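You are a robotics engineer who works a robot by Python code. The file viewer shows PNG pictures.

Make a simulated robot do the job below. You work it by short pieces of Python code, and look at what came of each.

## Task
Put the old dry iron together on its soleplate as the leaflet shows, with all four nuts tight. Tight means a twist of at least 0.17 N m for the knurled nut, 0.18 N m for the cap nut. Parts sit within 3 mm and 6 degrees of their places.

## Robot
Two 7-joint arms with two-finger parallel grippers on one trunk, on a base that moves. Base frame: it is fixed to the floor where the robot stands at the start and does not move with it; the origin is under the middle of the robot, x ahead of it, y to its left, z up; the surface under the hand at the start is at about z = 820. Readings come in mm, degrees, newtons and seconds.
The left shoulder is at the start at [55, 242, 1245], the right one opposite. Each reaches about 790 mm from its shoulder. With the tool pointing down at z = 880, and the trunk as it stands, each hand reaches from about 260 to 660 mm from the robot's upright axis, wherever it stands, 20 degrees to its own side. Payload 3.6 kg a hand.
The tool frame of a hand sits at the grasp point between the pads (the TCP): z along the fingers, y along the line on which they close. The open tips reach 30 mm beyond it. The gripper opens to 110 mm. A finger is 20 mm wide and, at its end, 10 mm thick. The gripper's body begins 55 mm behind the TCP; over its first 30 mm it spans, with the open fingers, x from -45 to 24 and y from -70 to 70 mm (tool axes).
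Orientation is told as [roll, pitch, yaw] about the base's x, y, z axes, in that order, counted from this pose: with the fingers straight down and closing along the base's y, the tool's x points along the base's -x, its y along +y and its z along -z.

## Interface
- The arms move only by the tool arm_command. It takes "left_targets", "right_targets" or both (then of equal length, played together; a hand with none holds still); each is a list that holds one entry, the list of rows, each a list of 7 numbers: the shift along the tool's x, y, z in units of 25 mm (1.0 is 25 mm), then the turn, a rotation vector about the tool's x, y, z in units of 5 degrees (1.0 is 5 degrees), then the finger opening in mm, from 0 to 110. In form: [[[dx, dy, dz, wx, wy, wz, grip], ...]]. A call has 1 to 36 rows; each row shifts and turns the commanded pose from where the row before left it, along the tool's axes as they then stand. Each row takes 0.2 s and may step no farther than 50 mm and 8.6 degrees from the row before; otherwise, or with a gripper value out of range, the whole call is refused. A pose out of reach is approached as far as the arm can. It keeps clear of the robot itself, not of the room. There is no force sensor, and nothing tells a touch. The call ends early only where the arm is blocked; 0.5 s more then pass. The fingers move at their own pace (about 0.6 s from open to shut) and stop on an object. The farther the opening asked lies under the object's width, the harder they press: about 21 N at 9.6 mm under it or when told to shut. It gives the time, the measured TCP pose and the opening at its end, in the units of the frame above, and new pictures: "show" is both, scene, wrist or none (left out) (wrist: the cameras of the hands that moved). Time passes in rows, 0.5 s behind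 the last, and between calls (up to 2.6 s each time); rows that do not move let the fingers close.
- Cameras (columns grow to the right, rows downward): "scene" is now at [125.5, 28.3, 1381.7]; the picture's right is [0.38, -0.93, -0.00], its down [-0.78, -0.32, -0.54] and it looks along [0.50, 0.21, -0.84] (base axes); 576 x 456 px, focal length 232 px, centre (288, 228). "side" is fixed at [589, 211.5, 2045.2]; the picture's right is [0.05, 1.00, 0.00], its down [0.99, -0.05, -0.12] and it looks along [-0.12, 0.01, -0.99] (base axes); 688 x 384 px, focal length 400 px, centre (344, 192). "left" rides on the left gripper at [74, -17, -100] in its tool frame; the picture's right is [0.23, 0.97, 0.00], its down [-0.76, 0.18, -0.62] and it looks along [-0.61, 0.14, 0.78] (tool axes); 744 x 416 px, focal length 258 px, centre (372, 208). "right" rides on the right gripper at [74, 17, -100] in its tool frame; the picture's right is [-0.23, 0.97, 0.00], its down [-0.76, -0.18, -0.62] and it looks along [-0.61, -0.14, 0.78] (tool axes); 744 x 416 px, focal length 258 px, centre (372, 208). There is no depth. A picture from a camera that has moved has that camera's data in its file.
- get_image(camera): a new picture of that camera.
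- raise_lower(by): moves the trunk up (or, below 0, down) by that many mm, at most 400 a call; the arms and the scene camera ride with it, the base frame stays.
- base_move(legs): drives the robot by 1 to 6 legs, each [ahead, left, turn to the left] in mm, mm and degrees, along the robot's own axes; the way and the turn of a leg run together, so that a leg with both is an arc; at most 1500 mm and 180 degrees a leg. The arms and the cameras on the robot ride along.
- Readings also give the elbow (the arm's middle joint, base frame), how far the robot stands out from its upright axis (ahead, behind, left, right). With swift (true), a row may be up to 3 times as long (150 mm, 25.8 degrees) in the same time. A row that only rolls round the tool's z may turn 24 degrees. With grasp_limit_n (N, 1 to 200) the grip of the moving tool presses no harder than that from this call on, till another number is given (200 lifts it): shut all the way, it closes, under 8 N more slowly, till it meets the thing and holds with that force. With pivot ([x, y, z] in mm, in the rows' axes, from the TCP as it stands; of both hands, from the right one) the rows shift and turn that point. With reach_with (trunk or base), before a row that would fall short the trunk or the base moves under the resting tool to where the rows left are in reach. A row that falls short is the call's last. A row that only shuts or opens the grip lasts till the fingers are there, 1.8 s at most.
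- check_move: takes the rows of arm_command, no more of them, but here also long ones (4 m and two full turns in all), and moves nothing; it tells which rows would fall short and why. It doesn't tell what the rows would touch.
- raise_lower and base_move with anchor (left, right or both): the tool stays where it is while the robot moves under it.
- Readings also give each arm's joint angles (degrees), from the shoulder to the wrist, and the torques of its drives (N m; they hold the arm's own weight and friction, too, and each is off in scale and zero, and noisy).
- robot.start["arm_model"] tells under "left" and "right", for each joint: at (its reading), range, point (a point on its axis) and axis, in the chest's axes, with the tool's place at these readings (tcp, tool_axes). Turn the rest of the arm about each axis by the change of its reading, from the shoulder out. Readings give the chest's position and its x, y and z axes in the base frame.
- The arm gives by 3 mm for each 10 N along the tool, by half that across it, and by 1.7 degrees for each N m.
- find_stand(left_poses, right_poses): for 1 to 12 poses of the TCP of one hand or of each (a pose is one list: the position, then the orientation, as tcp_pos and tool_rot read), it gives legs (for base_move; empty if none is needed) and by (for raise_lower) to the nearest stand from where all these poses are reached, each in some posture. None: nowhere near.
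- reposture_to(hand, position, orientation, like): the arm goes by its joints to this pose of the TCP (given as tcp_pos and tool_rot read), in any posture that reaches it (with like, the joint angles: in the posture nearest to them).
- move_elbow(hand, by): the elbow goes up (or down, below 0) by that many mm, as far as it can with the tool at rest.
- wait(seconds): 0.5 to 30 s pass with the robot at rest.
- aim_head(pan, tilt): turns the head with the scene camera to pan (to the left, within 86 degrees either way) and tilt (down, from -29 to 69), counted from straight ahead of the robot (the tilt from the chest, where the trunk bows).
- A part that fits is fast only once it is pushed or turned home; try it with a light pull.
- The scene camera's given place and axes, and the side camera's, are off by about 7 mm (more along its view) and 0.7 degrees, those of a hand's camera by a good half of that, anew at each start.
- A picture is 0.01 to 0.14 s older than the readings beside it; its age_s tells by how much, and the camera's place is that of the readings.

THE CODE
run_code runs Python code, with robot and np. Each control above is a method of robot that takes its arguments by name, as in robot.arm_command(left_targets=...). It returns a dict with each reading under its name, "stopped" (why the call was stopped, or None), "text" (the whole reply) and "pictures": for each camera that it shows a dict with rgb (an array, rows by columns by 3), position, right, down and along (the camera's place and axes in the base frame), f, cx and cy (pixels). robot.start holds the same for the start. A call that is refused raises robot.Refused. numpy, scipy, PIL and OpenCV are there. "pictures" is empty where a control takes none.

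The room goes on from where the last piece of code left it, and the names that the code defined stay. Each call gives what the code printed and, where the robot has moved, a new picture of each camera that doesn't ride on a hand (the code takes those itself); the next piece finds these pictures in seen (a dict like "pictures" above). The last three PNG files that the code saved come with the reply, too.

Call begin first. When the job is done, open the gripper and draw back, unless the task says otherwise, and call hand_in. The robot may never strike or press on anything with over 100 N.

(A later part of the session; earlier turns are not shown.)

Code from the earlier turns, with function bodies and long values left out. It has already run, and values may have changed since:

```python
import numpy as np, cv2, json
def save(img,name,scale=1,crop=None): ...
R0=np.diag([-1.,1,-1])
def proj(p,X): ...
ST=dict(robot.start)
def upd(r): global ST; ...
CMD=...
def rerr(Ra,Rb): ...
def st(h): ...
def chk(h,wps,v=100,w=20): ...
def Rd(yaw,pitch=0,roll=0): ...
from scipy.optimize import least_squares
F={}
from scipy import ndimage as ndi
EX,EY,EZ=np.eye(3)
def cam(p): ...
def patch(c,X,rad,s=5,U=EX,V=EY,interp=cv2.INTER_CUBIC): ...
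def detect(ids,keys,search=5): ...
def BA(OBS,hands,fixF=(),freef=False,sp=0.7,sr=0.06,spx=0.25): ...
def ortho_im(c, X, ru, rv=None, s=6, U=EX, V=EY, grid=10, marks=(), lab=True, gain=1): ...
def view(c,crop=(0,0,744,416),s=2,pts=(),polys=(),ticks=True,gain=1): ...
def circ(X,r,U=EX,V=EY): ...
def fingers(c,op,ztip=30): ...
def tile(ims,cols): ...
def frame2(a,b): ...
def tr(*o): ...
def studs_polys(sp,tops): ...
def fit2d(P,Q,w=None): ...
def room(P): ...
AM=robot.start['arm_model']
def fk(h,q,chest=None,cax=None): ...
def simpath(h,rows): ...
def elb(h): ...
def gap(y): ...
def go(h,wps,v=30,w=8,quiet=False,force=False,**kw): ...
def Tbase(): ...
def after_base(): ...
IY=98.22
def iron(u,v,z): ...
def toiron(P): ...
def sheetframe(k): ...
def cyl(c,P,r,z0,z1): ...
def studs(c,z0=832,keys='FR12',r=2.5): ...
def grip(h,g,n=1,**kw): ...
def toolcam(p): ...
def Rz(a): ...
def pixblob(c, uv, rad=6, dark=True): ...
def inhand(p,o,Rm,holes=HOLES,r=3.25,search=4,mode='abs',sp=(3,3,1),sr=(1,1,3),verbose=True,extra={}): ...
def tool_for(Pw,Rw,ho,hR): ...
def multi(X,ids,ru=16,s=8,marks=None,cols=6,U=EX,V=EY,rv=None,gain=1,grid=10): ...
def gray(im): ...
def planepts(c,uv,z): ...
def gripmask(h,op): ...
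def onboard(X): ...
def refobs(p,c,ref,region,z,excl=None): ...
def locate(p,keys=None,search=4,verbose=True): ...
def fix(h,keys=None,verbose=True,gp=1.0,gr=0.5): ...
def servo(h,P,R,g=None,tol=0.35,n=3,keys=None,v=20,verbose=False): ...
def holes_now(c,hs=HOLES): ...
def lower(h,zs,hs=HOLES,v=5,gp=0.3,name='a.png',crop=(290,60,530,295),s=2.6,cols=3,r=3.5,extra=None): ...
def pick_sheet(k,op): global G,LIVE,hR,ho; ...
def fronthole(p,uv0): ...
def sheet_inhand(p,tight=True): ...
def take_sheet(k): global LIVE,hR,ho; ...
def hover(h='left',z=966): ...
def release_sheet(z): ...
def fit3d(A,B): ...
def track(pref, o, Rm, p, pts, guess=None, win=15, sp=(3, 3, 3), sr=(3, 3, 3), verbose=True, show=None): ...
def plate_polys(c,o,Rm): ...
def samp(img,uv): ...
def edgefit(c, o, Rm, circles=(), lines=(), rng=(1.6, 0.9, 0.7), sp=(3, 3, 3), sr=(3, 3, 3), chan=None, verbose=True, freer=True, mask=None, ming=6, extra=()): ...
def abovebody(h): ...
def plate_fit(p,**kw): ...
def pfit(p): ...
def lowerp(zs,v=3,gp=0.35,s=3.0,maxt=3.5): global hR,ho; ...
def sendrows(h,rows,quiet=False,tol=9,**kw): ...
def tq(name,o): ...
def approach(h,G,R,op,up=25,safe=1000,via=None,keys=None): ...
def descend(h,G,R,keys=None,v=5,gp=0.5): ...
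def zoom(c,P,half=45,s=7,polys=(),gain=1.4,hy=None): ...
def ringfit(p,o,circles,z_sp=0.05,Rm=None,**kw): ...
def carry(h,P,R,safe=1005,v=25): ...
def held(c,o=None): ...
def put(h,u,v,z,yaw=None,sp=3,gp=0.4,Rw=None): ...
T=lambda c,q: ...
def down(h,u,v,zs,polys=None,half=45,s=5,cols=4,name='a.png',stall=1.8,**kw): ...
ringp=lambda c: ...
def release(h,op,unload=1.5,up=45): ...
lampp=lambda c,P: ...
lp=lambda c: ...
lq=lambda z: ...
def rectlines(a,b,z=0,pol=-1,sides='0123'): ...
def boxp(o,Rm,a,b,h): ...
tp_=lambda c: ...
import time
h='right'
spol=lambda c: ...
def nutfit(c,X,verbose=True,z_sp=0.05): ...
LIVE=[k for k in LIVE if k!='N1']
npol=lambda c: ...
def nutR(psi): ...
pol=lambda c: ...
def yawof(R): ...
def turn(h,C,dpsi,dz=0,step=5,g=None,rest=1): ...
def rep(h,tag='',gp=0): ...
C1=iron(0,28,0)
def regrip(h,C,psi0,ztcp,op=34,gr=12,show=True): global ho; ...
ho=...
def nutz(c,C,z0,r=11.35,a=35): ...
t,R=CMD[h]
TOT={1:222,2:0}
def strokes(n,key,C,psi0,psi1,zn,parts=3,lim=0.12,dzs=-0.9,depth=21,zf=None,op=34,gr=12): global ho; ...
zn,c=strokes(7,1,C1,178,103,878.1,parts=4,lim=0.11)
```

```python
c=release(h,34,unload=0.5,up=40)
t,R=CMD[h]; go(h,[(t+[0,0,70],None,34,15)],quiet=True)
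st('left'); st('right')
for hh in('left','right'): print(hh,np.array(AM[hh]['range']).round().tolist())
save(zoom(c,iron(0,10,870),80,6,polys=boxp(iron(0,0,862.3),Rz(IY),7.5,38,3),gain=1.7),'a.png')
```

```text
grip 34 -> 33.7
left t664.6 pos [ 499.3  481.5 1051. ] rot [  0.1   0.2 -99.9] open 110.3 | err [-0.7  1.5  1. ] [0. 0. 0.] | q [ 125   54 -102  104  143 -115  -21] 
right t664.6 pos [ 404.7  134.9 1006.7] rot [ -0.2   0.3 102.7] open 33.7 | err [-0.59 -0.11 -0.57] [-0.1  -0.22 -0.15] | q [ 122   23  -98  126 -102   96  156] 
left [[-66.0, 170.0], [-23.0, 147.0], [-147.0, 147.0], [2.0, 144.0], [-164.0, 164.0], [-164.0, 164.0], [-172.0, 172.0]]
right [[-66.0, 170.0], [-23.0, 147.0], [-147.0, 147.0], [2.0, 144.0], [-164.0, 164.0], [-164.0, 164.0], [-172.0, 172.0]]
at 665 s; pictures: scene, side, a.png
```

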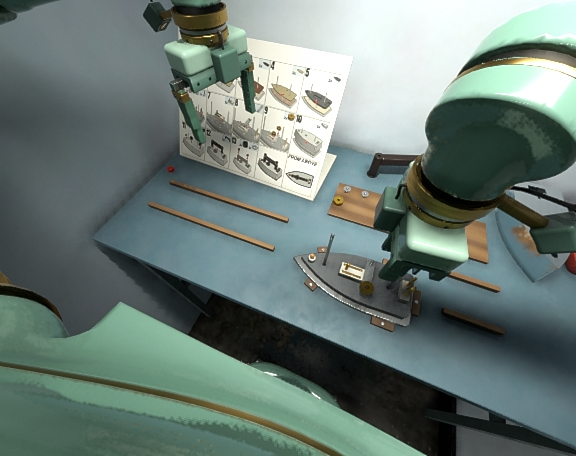

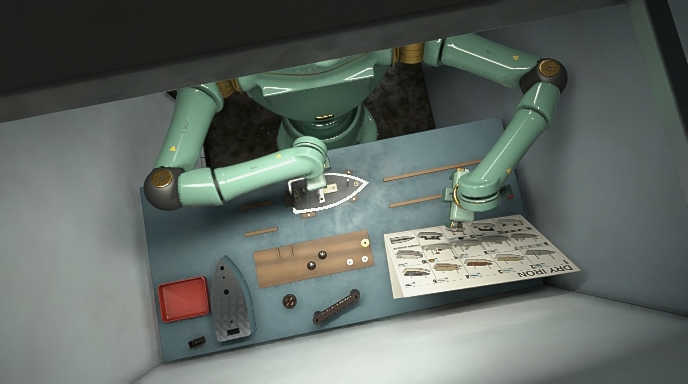

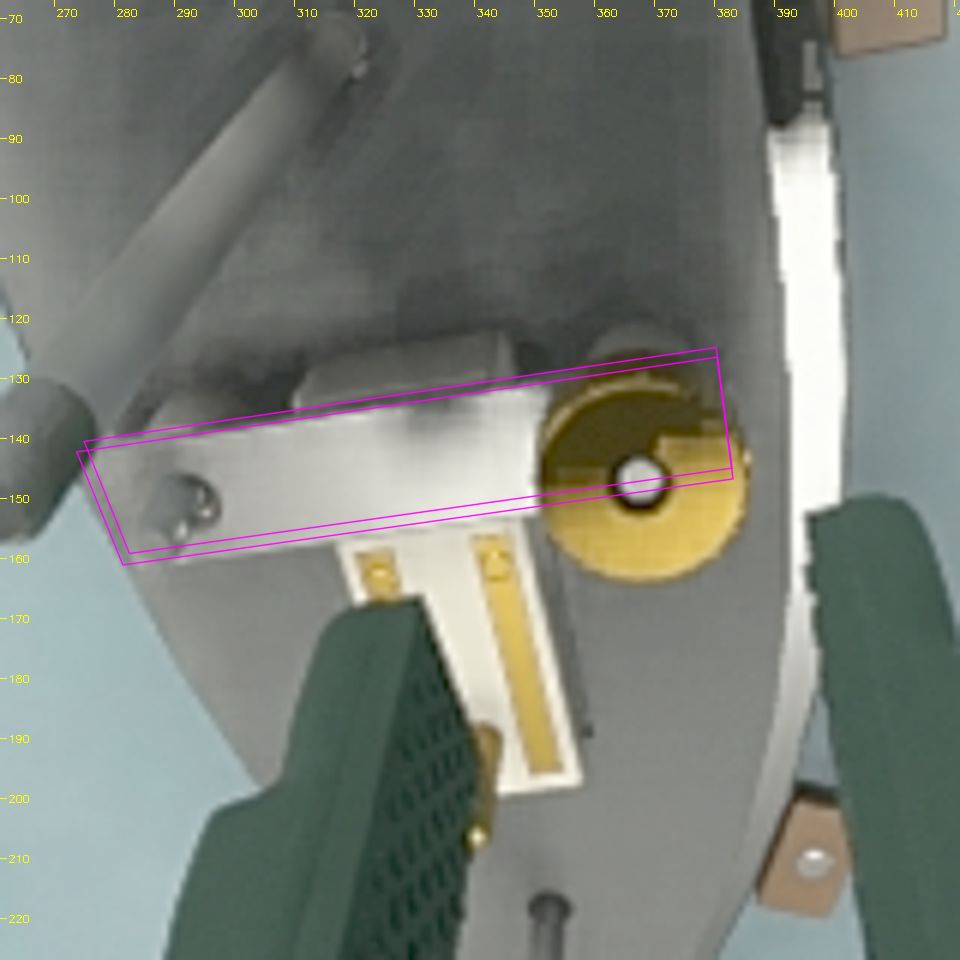

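```python
def ik(h,P,R,q0,ez=None,chest=None):
    rg=np.array(AM[h]['range'])
    def res(q):
        t,Rt,pts,_=fk(h,q,chest=chest)
        return np.r_[t-P,rerr(Rt,R)*4,[(pts[3][2]-ez)*0.3] if ez is not None else [],(q-q0)*0.001]
    s=least_squares(res,np.array(q0,float)); return s.x,np.abs(s.fun[:6]).max(),room(fk(h,s.x,chest=chest)[2][3])
P2=iron(0,-28,898)
print(ST['chest position'],elb('right'),elb('left'))
for hh,q0,yw in(('right',[118,18,-115,127,-110,77,160],103),('left',[125,20,-102,120,110,-90,100],65)):
    for ez in (1000,1050,1100,1150,1200,1250,1300,1350):
        q,e,el=ik(hh,P2,Rd(yw),q0,ez); print(hh,ez,q.round(),round(e,1),el.round())
```

```text
[118.7, 148.2, 1140.9] [ 436.2  -207.23 1240.2 ] [ 355.91  606.24 1215.4 ]
right 1000 [  72.   20.  -68.  115. -167.  142.  115.] 0.0 [ 425. -196. 1000.]
right 1050 [  83.   23.  -80.  115. -147.  123.  131.] 0.0 [ 441. -209. 1050.]
right 1100 [  94.   24.  -92.  115. -132.  107.  142.] 0.0 [ 451. -213. 1100.]
right 1150 [ 105.   22. -103.  115. -120.   93.  149.] 0.0 [ 455. -207. 1150.]
right 1200 [ 115.   19. -115.  115. -108.   79.  154.] 0.0 [ 453. -191. 1200.]
right 1250 [ 126.   13. -126.  115.  -95.   64.  157.] 0.0 [ 444. -162. 1250.]
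right 1300 [ 136.    4. -138.  115.  -76.   47.  155.] 0.0 [ 424. -115. 1300.]
right 1350 [ 152.  -20. -157.  115.   -6.   25.  109.] 0.3 [ 359.    7. 1344.]
left 1000 [  73.    1.  -71.   98.  120. -143.  201.] 0.0 [ 440.  349. 1000.]
left 1050 [  84.    4.  -82.   98.  117. -123.  192.] 0.0 [ 460.  362. 1050.]
left 1100 [  94.    4.  -92.   98.  117. -107.  185.] 0.0 [ 470.  364. 1100.]
left 1150 [ 105.    3. -102.   98.  119.  -92.  179.] 0.0 [ 472.  358. 1150.]
left 1200 [ 115.   -0. -113.   98.  123.  -78.  173.] 0.0 [ 465.  342. 1200.]
left 1250 [ 126.   -6. -124.   98.  131.  -63.  163.] 0.0 [ 446.  313. 1250.]
left 1300 [ 139.  -17. -138.   98.  152.  -45.  142.] 0.0 [ 402.  258. 1300.]
left 1350 [ 151.  -31. -149.   99.  189.  -37.  109.] 1.8 [ 346.  197. 1319.]
at 665 s; pictures: none, as the robot has not moved
```

```python
X=F['N2'].copy(); X[2]=842.4
G=X+[0,0,21]; R=Rd(IY+15)
c=approach(h,G,R,36,up=25,safe=1005)
go(h,[(G+[0,0,10],R,36,5),(None,None,36)],quiet=True); c=fix(h,gp=0.6,gr=0.4)
c=descend(h,G,R,gp=0.3); print(c['t']-G); o=nutfit(c,X)
i1=zoom(c,X,50,6,polys=cyl(c,o,11.5,833,842.4)+fingers(c,36))
LIVE=[k for k in LIVE if k!='N2']
grip(h,12,2); c2=fix(h,gp=0)
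t,R=CMD[h]
go(h,[(t+[0,0,8],None,None,4),(t+[0,0,25],None,None,10),(None,None,None)],quiet=True); c3=fix(h,gp=0.5)
ho=c['R'].T@(o-c['t']);hR=R0.copy();print(ho); ho[1]=0.1
npol=lambda c:[circ(T(c,(0,0,0)),11.4),circ(T(c,(0,0,0)),3.5),circ(T(c,(0,0,-9.5)),11.4)]
i2=zoom(c2,X,50,6,polys=npol(c2)); i3=zoom(c3,T(c3,(0,0,0)),50,6,polys=npol(c3))
save(tile([i1,i2,i3],3),'a.png'); save(c3['rgb'],'b.png',2)
```

```text
pic 346 feats ['S3'] 0 corr [ 0.16 -1.65 -0.38 -0.   -0.    0.01] med 0.01 | tool [592.76 264.5  887.54] [ -0.11  -0.08 112.98] vs cmd [-1.27  0.18 -0.86]
  pic 347 feats ['S3'] 0 corr [ 0.13 -0.71 -0.33 -0.   -0.    0.01] med 0.01 | tool [594.24 264.   873.62] [  0.42  -0.02 113.02] vs cmd [ 0.21 -0.31  0.22]
  pic 348 feats ['S3'] 0 corr [ 0.13 -0.66 -0.36 -0.   -0.    0.  ] med 0.01 | tool [594.57 265.22 863.55] [  0.04  -0.02 113.09] vs cmd [0.53 0.91 0.15]
[0.53 0.91 0.15]
   edgefit o [594.94 264.16 842.4 ] rpy [  0.04  -0.02 113.09] dr [-0.33 -0.2 ] n 31 / 44 med 0.273
   grip 12 -> 22.7
  pic 349 feats ['S3'] 0 corr [ 0.19 -0.6  -0.45 -0.   -0.    0.  ] med 0.01 | tool [594.27 265.01 863.65] [  0.1   -0.02 113.09] vs cmd [0.08 0.42 0.2 ]
  pic 350 feats ['S3'] 0 corr [-0.53 -1.15  0.22 -0.    0.    0.  ] med 0.01 | tool [594.64 265.92 888.8 ] [  0.08  -0.07 113.02] vs cmd [0.45 1.33 0.36]
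[ 1.13  0.06 21.15]
at 673 s; pictures: scene, side, a.png, b.png
```

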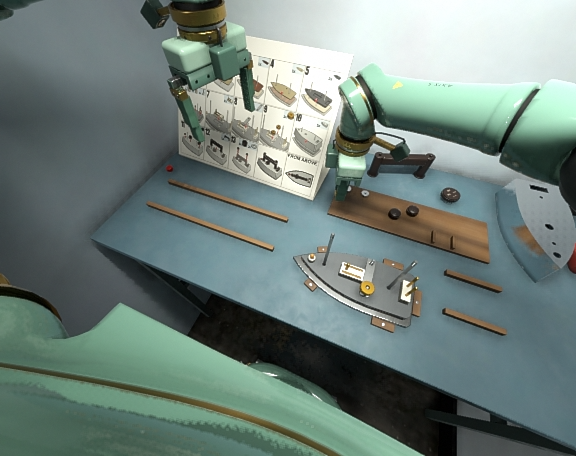

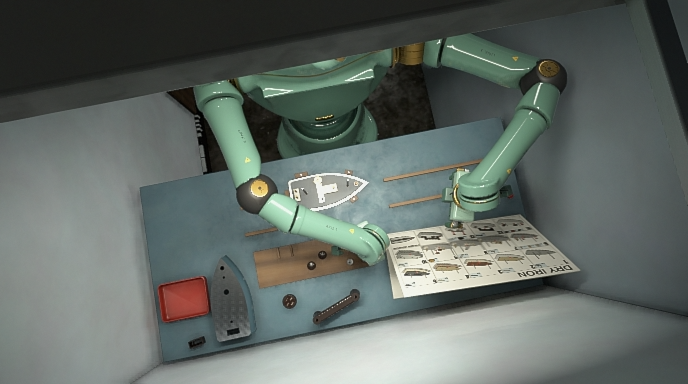

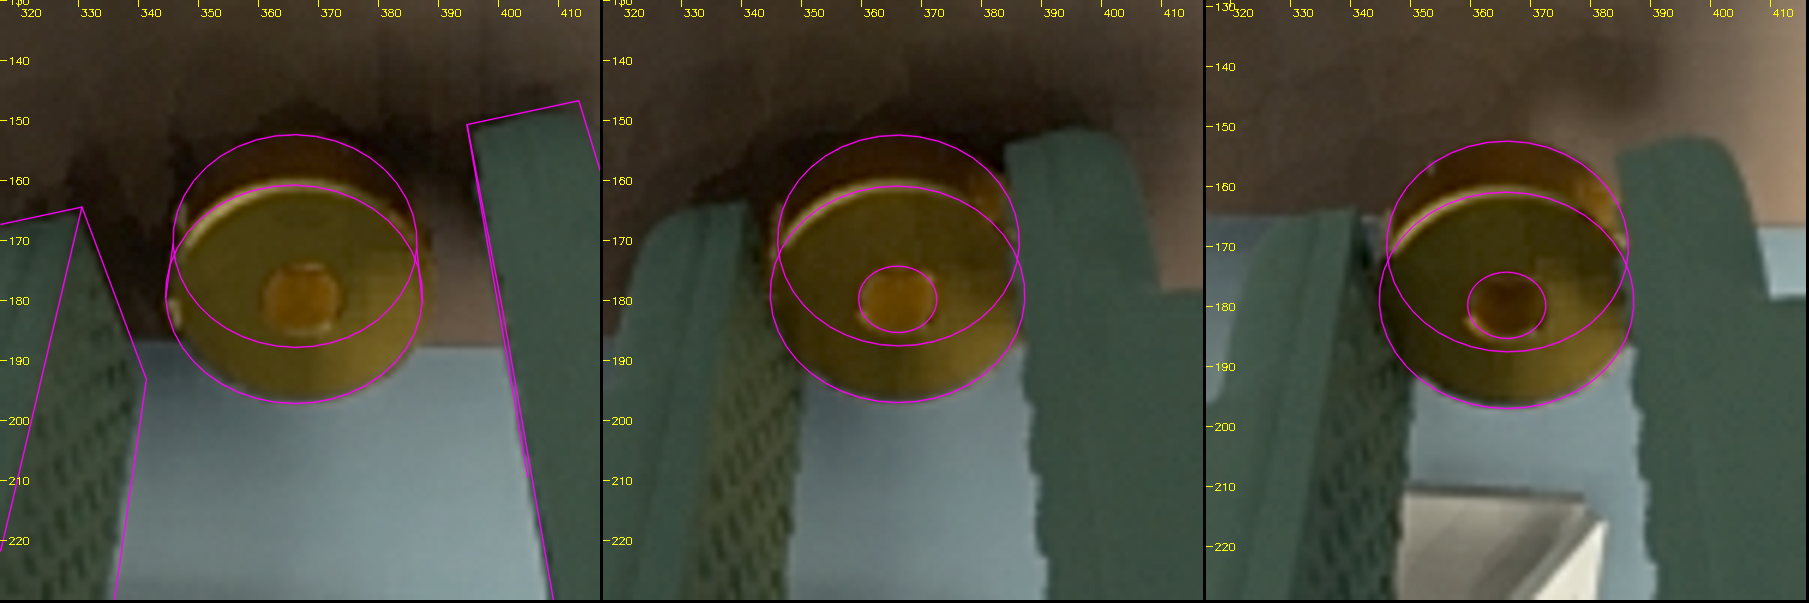

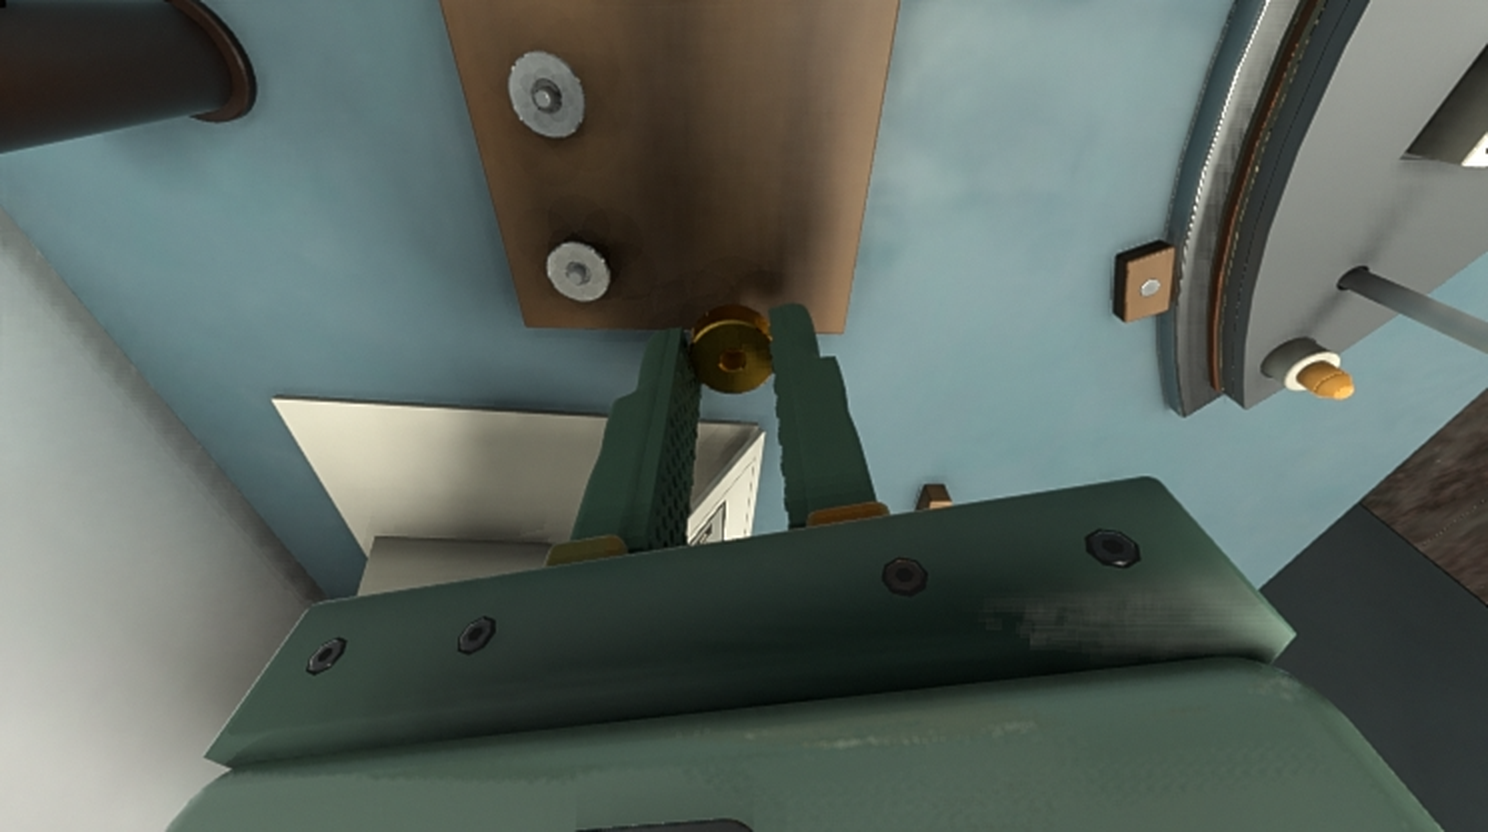

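```python
ho=np.array([1.05,0.1,21.15])
P1,R1=tool_for(iron(0,-28,970),Rz(110),ho,hR)
c=carry(h,P1,R1,safe=1005); print(held(c)); st(h); print(elb(h))
r=upd(robot.move_elbow(hand=h,by=float(1075-elb(h)[2]))); st(h); print(elb(h),r['stopped'])
c=fix(h,gp=1)
for z in (935,905): c=put(h,0,-28,z,yaw=110,sp=10,gp=0.6)
st(h); print(elb(h))
p,R=CMD[h]
for yw in (60,40,20): chk(h,[(p,Rd(yw),None)],w=8)
save(c['rgb'],'b.png',2)
```

```text
pic 351 feats ['S0', 'S2', 'S4'] 0 corr [ 0.82 -0.79 -0.03  0.   -0.   -0.05] med 0.13 | tool [460.38 141.73 990.43] [ -0.06  -0.   110.28] vs cmd [ 0.08 -1.64 -0.72]
[ -1.63 -27.88 969.28]
right t676.0 pos [458.7 142.2 990.7] rot [ -0.1   0.  110.4] open 22.7 | err [-1.68  0.47  0.27] [ 0.02 -0.05  0.2 ] | q [ 122   23 -103  116 -102   93  139] 
[ 437.27 -209.61 1229.4 ]
right t677.4 pos [458.7 142.2 990.8] rot [  0.   -0.1 110.4] open 22.7 | err [-1.68  0.47  0.37] [0.08 0.07 0.2 ] | q [  89   21  -68  116 -149  142  114] 
[ 457.47 -196.36 1082.3 ] None
  pic 352 feats ['S0', 'S2', 'S4'] 0 corr [ 0.92 -0.72 -0.17  0.   -0.   -0.03] med 0.09 | tool [460.41 141.84 990.43] [  0.01  -0.08 110.28] vs cmd [ 0.03  0.11 -0.  ]
  put 935 353 part at [ -0.47 -28.8  936.83] e [ 0.88 -0.34  1.83] open 22.7 tau [13.74  7.95  0.85]
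  put 905 354 part at [  0.12 -28.53 906.05] e [0.53 0.2  1.05] open 22.7 tau [13.77  7.55  1.16]
right t679.9 pos [461.4 143.9 926.2] rot [  0.1   0.  109.8] open 22.7 | err [ 0.79  0.41 -0.58] [-0.03  0.08 -0.14] | q [  86   23  -78  116 -145  127  124] 
[ 446.1  -205.12 1065.9 ]
every row is in reach
right hand would fall short: row 9 (row 9: joint 5, 7 at its end (1 is at the shoulder); short by 1.0 mm and 6.0 degrees; another posture of the arm reaches the last pose; with reach_with the robot looks for a place from which the rows are in reach)
right hand would fall short: row 9, 10, 11, 12 (row 9: joint 5, 7 at its end (1 is at the shoulder); short by 1.0 mm and 3.0 degrees; another posture of the arm reaches the last pose; with reach_with the robot looks for a place from which the rows are in reach)
at 680 s; pictures: scene, side, b.png
```

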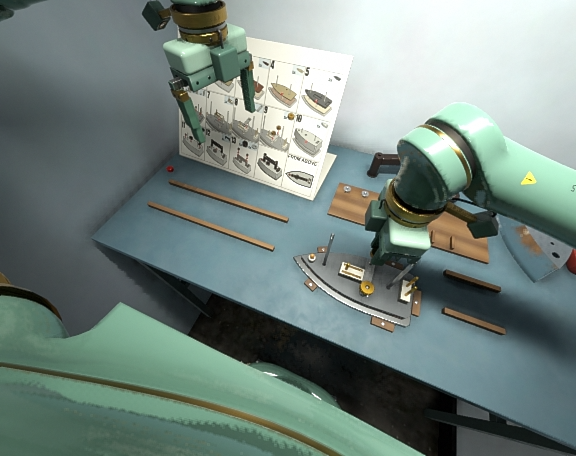

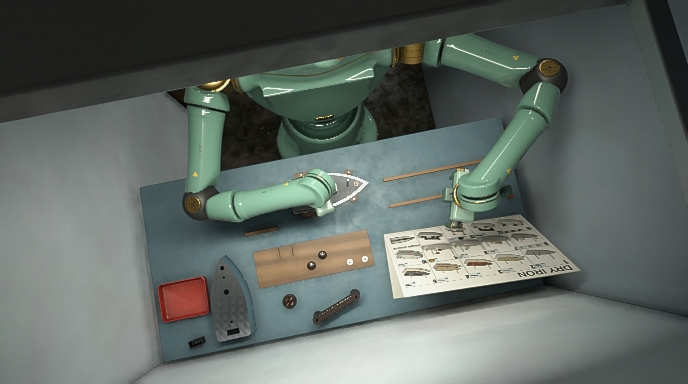

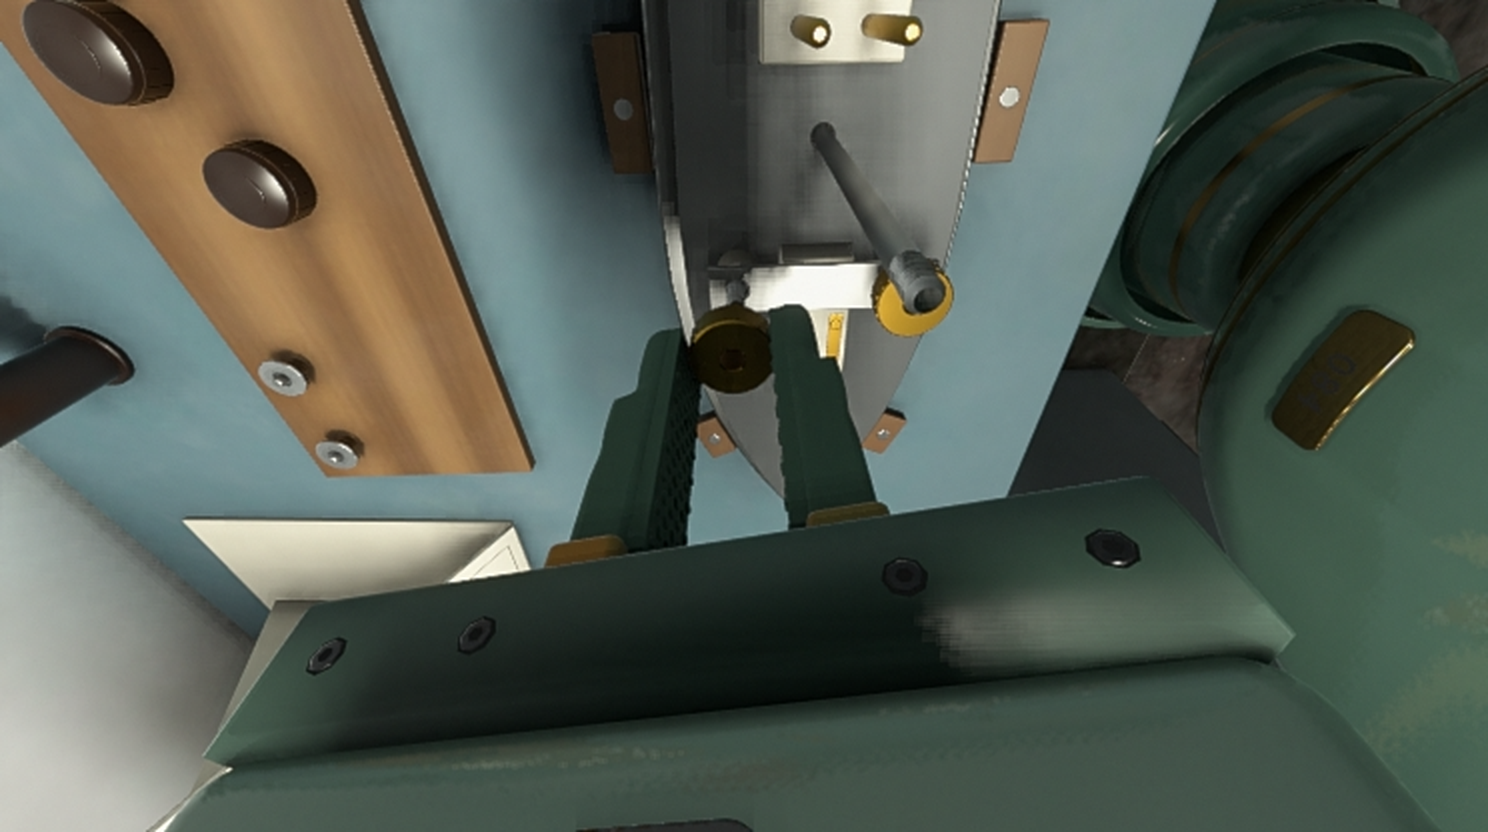

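```python
r=upd(robot.move_elbow(hand=h,by=-18.0)); st(h); c=fix(h,gp=0.8)
c=down(h,0,-28,[897,892,889.7,887.8,886,884,882,880.5,879.3,878.3],pol,half=50,s=4.0,cols=5,gp=0.3,yaw=110,stall=1.4)
st(h)
```

```text
right t680.5 pos [461.7 144.  925.9] rot [  0.1   0.  109.8] open 22.7 | err [ 1.09  0.51 -0.88] [-0.03  0.08 -0.14] | q [  84   22  -75  116 -149  131  120] 
  pic 355 feats ['S0', 'S4'] 0 corr [ 0.16 -0.83 -0.16 -0.   -0.   -0.  ] med 0.0 | tool [460.98 143.63 926.32] [  0.05   0.02 109.8 ] vs cmd [ 0.36  0.14 -0.46]
  put 897 356 part at [  0.63 -28.04 897.64] e [-0.04  0.65  0.63] open 22.7 tau [14.19  7.86  1.19]
  put 892 357 part at [  0.22 -27.82 892.05] e [-0.19  0.24  0.05] open 22.7 tau [14.05  7.99  1.24]
  put 889.7 358 part at [  1.41 -28.02 889.24] e [-0.15  1.48 -0.46] open 22.7 tau [13.83  7.76  1.23]
  put 887.8 359 part at [  0.23 -27.63 887.22] e [-0.38  0.25 -0.58] open 22.7 tau [14.46  7.56  1.49]
  put 886 360 part at [ -0.22 -27.35 886.55] e [-0.76 -0.36  0.55] open 22.7 tau [13.73  7.95  1.26]
  put 884 361 part at [ -0.42 -27.54 883.85] e [-0.49 -0.55 -0.15] open 22.7 tau [13.78  7.68  1.37]
  put 882 362 part at [  0.13 -27.7  882.01] e [-0.26  0.17  0.  ] open 22.7 tau [14.38  7.95  1.21]
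  put 880.5 363 part at [ -0.29 -27.67 879.97] e [-0.22 -0.31 -0.53] open 22.7 tau [13.75  8.54  1.37]
  put 879.3 364 part at [ -0.25 -27.72 879.96] e [-0.15 -0.27  0.66] open 22.7 tau [14.26  8.22  0.53]
  put 878.3 365 part at [ -0.22 -27.73 880.03] e [-0.2  -0.22  1.73] open 22.7 tau [13.78  7.39  0.5 ]
  STALL
right t687.0 pos [459.8 142.4 900.9] rot [  0.2   0.1 110.1] open 22.7 | err [-0.44 -0.91  0.93] [-0.13  0.12  0.09] | q [  85   23  -81  115 -145  122  126]
at 687 s; pictures: scene, side
```

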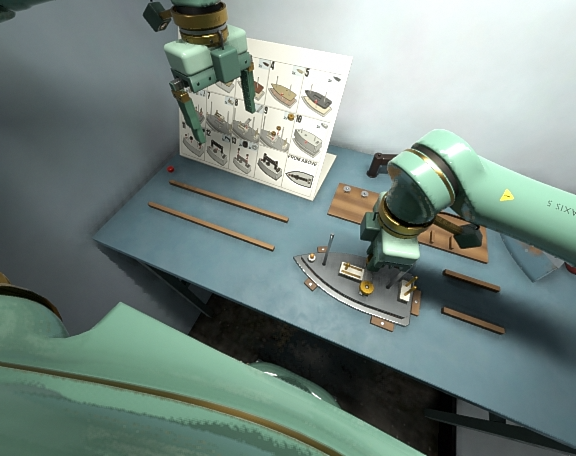

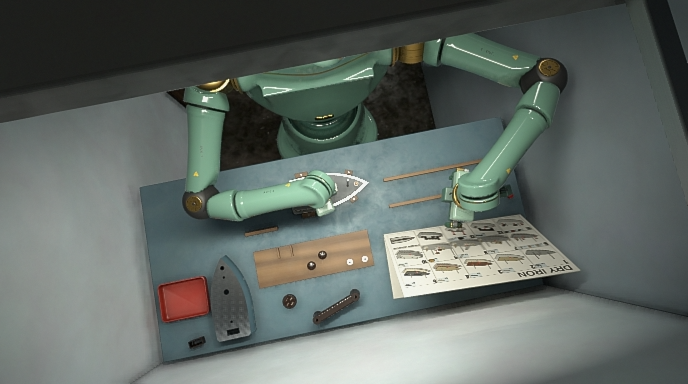

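```python
C2=iron(0,-28,0)
for i in range(3): turn(h,C2,-15); c=rep(h)
TOT[2]=45; print(nutz(c,C2,879.5))
zn2,c=strokes(3,2,C2,110,65,879.6,parts=2,lim=0.12,dzs=-1.2)
t,R=CMD[h]
go(h,[(t+[0,0,2.5],None,None),(None,None,None)],quiet=True); c=rep(h,'pull'); print('nut z',nutz(c,C2,879))
go(h,[(t,None,None),(None,None,None)],quiet=True); st(h)
save(c['rgb'],'b.png',2)
```

```text
pic 366 yaw cmd 95.0 seen +0.39 read +0.29 | nut [ -0.27 -27.29 880.34] e [-0.63 -0.4   1.53] | q7 138.0 tau [12.89  7.35  0.37 -0.02] op 22.7
   pic 367 yaw cmd 80.0 seen +0.29 read +0.29 | nut [ -0.05 -27.57 880.16] e [-0.32 -0.09  1.34] | q7 150.3 tau [13.22  7.11  0.54 -0.01] op 22.7
   pic 368 yaw cmd 65.0 seen +0.22 read +0.29 | nut [ -0.01 -27.64 879.89] e [-0.3  -0.08  1.07] | q7 162.6 tau [13.39  6.91  0.92  0.01] op 22.7
878.95
   grip 34 -> 34.5
  regrip pic 371 off [ 0.3   0.4  -0.33] tau7 -0.02
   grip 12 -> 22.5
stroke total 90 z start 879.05 end 879.05 tau7 [0.0, -0.03] e [0.02 0.23 1.57] q7 163 t 697.1
   grip 34 -> 34.1
  regrip pic 374 off [ 0.04 -0.07  0.41] tau7 -0.02
   grip 12 -> 22.5
stroke total 135 z start 878.95 end 878.8 tau7 [-0.02, 0.01] e [-0.07 -0.02  0.76] q7 164 t 703.9
   grip 34 -> 33.3
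  regrip pic 377 off [-0.01  0.27  0.1 ] tau7 -0.03
   grip 12 -> 22.3
stroke total 180 z start 878.85 end 878.75 tau7 [-0.12, -0.03] e [-0.15 -0.12  1.16] q7 163 t 710.3
  pull pic 379 yaw cmd 65.0 seen -0.01 read +0.07 | nut [  0.08 -27.84 878.64] e [-0.08  0.05 -1.47] | q7 163.4 tau [13.37  7.54  1.98 -0.09] op 22.3
nut z 878.8
right t711.3 pos [460.9 142.3 899.6] rot [-0.2 -0.3 65. ] open 22.3 | err [ 0.23 -0.17  0.79] [ 0.17 -0.23 -0.04] | q [  78   22  -75  116 -155  131  163]
at 711 s; pictures: scene, side, b.png
```

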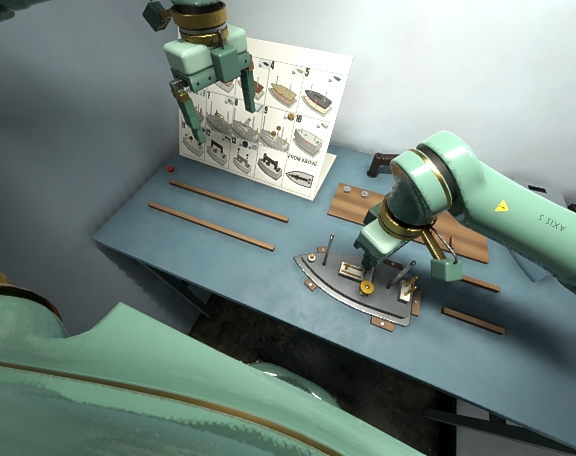

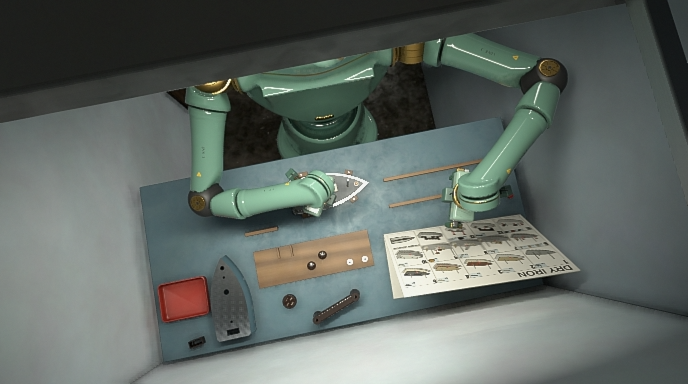

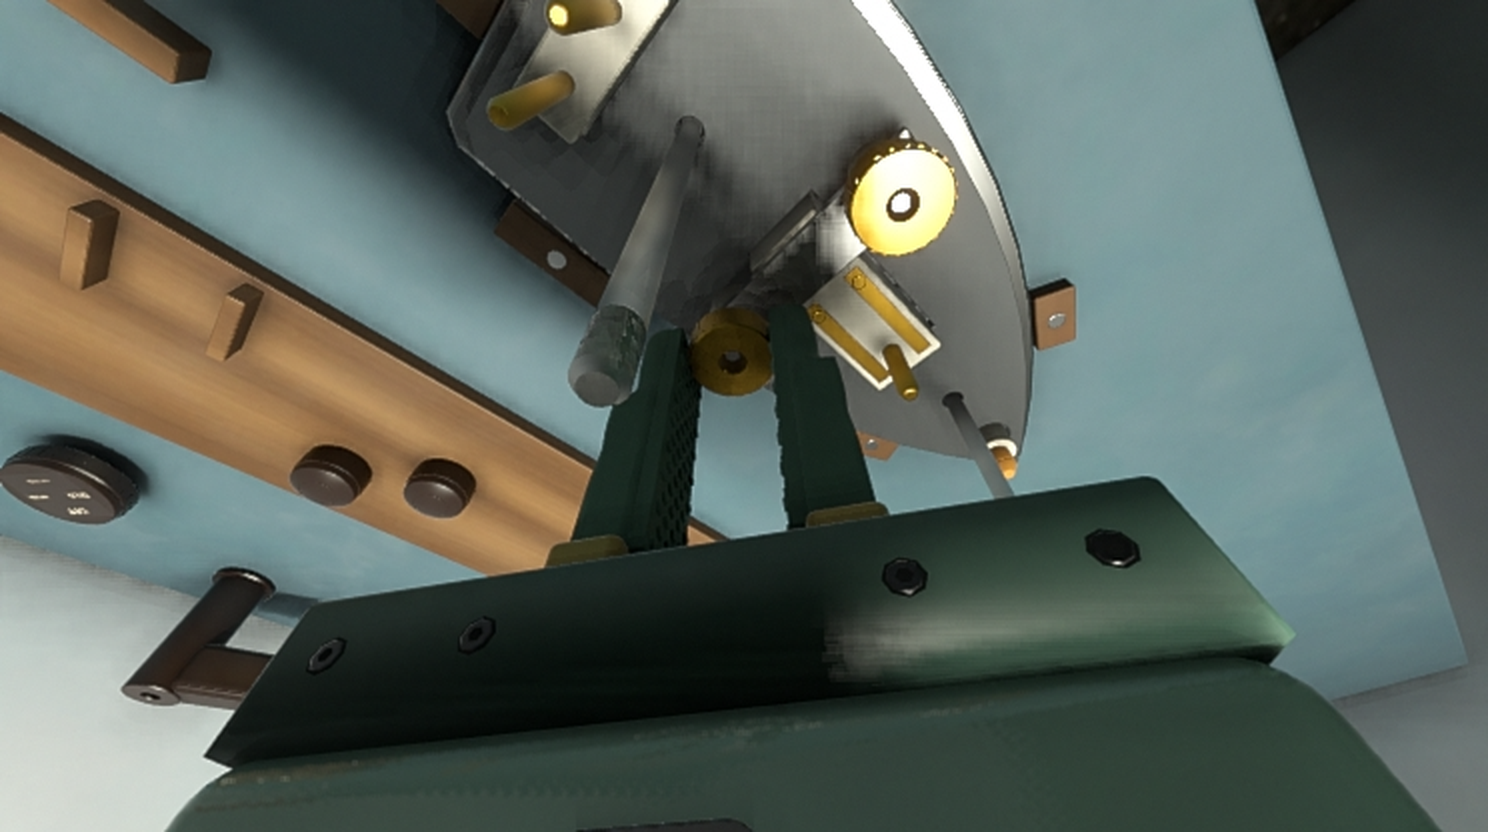

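```python
import io,contextlib
def quietly(f,*a,keep=('stroke','TORQUE','elbow'),**k):
    b=io.StringIO()
    try:
        with contextlib.redirect_stdout(b): return f(*a,**k)
    except Exception:
        print(b.getvalue()[-1500:]); raise
    finally:
        print('\n'.join(l for l in b.getvalue().split('\n') if any(w in l for w in keep)))
t0=time.time()
zn2,c=quietly(strokes,10,2,C2,110,63,878.8,parts=2,lim=0.15,dzs=-0.7)
print(time.time()-t0); st(h)
save(zoom(c,T(c,(0,0,0)),60,6,polys=pol(c),gain=1.7),'a.png')
```

```text
stroke total 227 z start 878.8 end 878.85 tau7 [-0.06, -0.01] e [-0.19 -0.01  1.08] q7 165 t 717.8
stroke total 274 z start 878.45 end 878.6 tau7 [0.0, -0.02] e [ 0.16  0.07 -0.08] q7 165 t 724.3
stroke total 321 z start 878.35 end 878.55 tau7 [-0.02, -0.01] e [-0.06  0.01  0.73] q7 165 t 730.9
stroke total 368 z start 878.25 end 878.3 tau7 [-0.02, -0.05] e [-0.29  0.06  0.15] q7 166 t 737.5
stroke total 415 z start 878.15 end 878.1 tau7 [-0.03, -0.01] e [-0.14 -0.15  0.92] q7 166 t 744.1
stroke total 462 z start 878.15 end 878.05 tau7 [0.0, -0.05] e [-0.24  0.3   0.3 ] q7 166 t 750.7
stroke total 509 z start 877.8 end 878.05 tau7 [0.0, 0.01] e [0.06 0.34 0.31] q7 166 t 756.9
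stroke total 556 z start 877.9 end 877.65 tau7 [0.02, -0.01] e [-0.37 -0.18  0.6 ] q7 165 t 763.4
stroke total 603 z start 877.85 end 877.65 tau7 [0.0, -0.02] e [-0.34 -0.07  0.3 ] q7 166 t 770.5
stroke total 650 z start 877.4 end 877.25 tau7 [0.0, -0.01] e [-0.04 -0.04  0.62] q7 166 t 777.6
181.99469113349915
right t777.6 pos [461.3 141.3 898.5] rot [ 0.   0.  62.9] open 22.6 | err [ 0.7  -1.12  0.59] [-0.04 -0.03 -0.09] | q [  79   22  -76  115 -153  130  166]
at 778 s; pictures: scene, side, a.png
```

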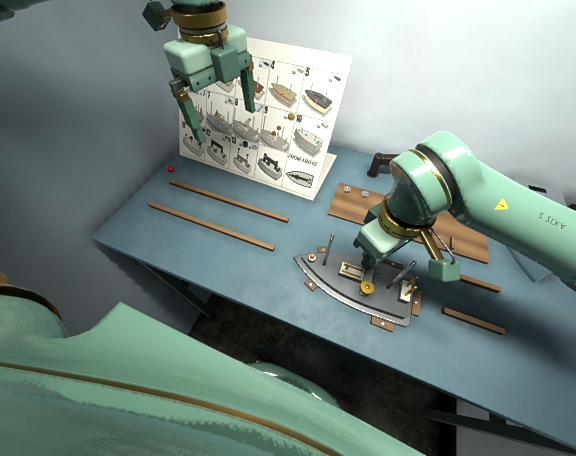

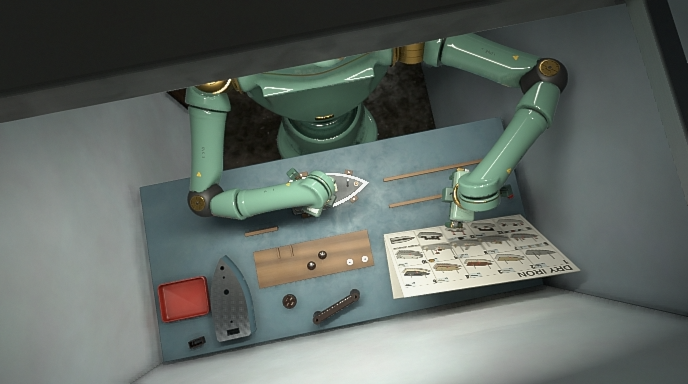

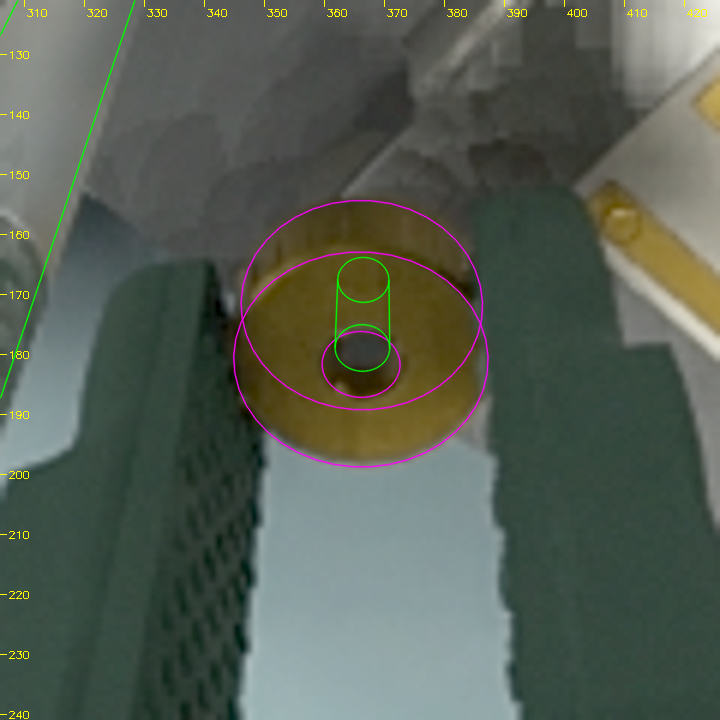

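```python
zn2,c=quietly(strokes,11,2,C2,110,63,877.3,parts=2,lim=0.13,dzs=-0.6)
st(h)
save(zoom(c,T(c,(0,0,0)),60,6,polys=pol(c),gain=1.7),'a.png')
```

```text
stroke total 697 z start 877.6 end 877.35 tau7 [-0.03, -0.03] e [-0.19  0.02 -0.25] q7 166 t 784.4
stroke total 744 z start 877.3 end 877.25 tau7 [-0.01, -0.04] e [0.03 0.03 0.26] q7 166 t 790.7
stroke total 791 z start 877.0 end 877.15 tau7 [0.0, 0.0] e [-0.18  0.03  0.78] q7 166 t 796.7
stroke total 838 z start 877.1 end 877.25 tau7 [-0.03, -0.04] e [-0.12  0.09 -0.28] q7 166 t 804.1
stroke total 885 z start 876.7 end 877.1 tau7 [0.0, -0.05] e [ 0.1  -0.06  0.39] q7 166 t 810.2
stroke total 932 z start 876.75 end 876.95 tau7 [-0.02, -0.01] e [-0.01  0.14  0.42] q7 166 t 816.7
stroke total 979 z start 876.5 end 876.75 tau7 [0.0, -0.05] e [0.18 0.26 1.33] q7 167 t 823.2
stroke total 1026 z start 876.45 end 876.75 tau7 [-0.03, -0.03] e [ 0.05 -0.09  0.26] q7 166 t 829.9
stroke total 1073 z start 876.3 end 876.4 tau7 [-0.04, 0.0] e [-0.12 -0.12  0.72] q7 167 t 836.9
stroke total 1120 z start 876.05 end 876.2 tau7 [0.01, 0.0] e [0.25 0.42 0.2 ] q7 167 t 843.8
stroke total 1167 z start 875.85 end 876.05 tau7 [-0.01, 0.0] e [ 0.07 -0.19 -0.22] q7 166 t 850.5
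right t850.5 pos [460.9 141.4 895.7] rot [-0.1  0.2 63.4] open 22.5 | err [ 0.53 -0.89 -0.22] [-0.26 -0.08  0.35] | q [  79   22  -76  115 -153  129  166]
at 851 s; pictures: scene, side, a.png
```

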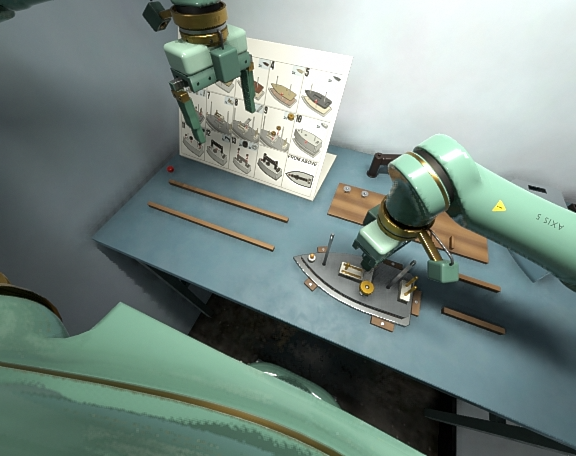

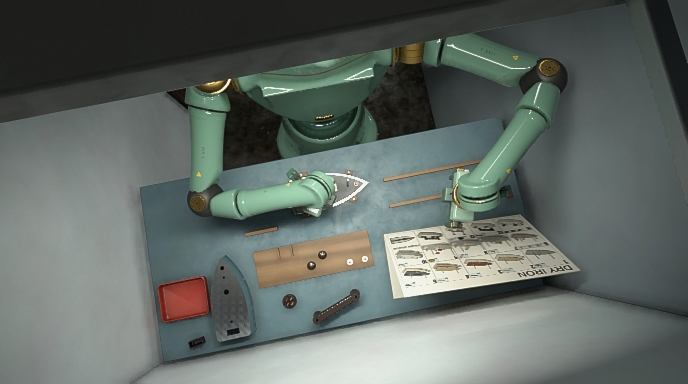

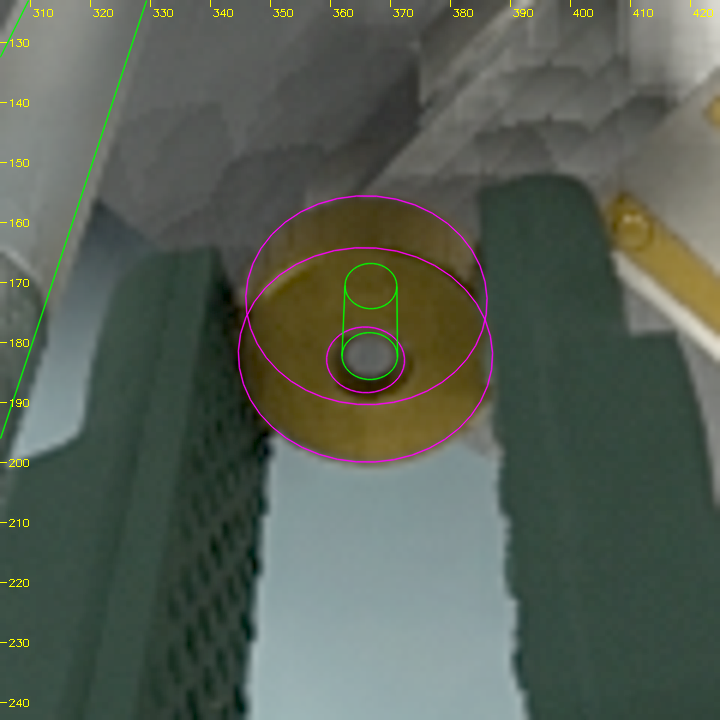

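```python
zn2,c=quietly(strokes,6,2,C2,110,63,875.9,parts=3,lim=0.1,dzs=-0.6)
st(h)
save(zoom(c,T(c,(0,0,0)),60,6,polys=pol(c),gain=1.7),'a.png'); save(c['rgb'],'b.png',2)
```

```text
stroke total 1214 z start 876.0 end 875.75 tau7 [0.01, -0.04, -0.01] e [0.26 0.19 0.25] q7 167 t 859.1
stroke total 1261 z start 875.85 end 875.75 tau7 [0.02, -0.04, 0.01] e [-0.07  0.01  1.29] q7 167 t 866.4
stroke total 1308 z start 875.65 end 875.6 tau7 [-0.02, 0.03, 0.0] e [-0.21  0.01  0.55] q7 167 t 874.0
stroke total 1355 z start 875.65 end 875.5 tau7 [0.06, 0.02, 0.02] e [ 0.17 -0.06  0.39] q7 167 t 881.5
stroke total 1402 z start 875.45 end 875.35 tau7 [0.04, 0.05, 0.04] e [-0.26  0.05  0.82] q7 168 t 889.4
stroke total 1449 z start 875.35 end 875.5 tau7 [0.09, -0.01, 0.09] e [-0.13  0.51  0.22] q7 168 t 897.2
right t897.2 pos [461.  142.5 896.3] rot [-0.1 -0.1 63.2] open 22.4 | err [0.32 0.16 0.55] [ 0.1  -0.15  0.22] | q [  80   23  -77  115 -151  128  168]
at 897 s; pictures: scene, side, a.png, b.png
```

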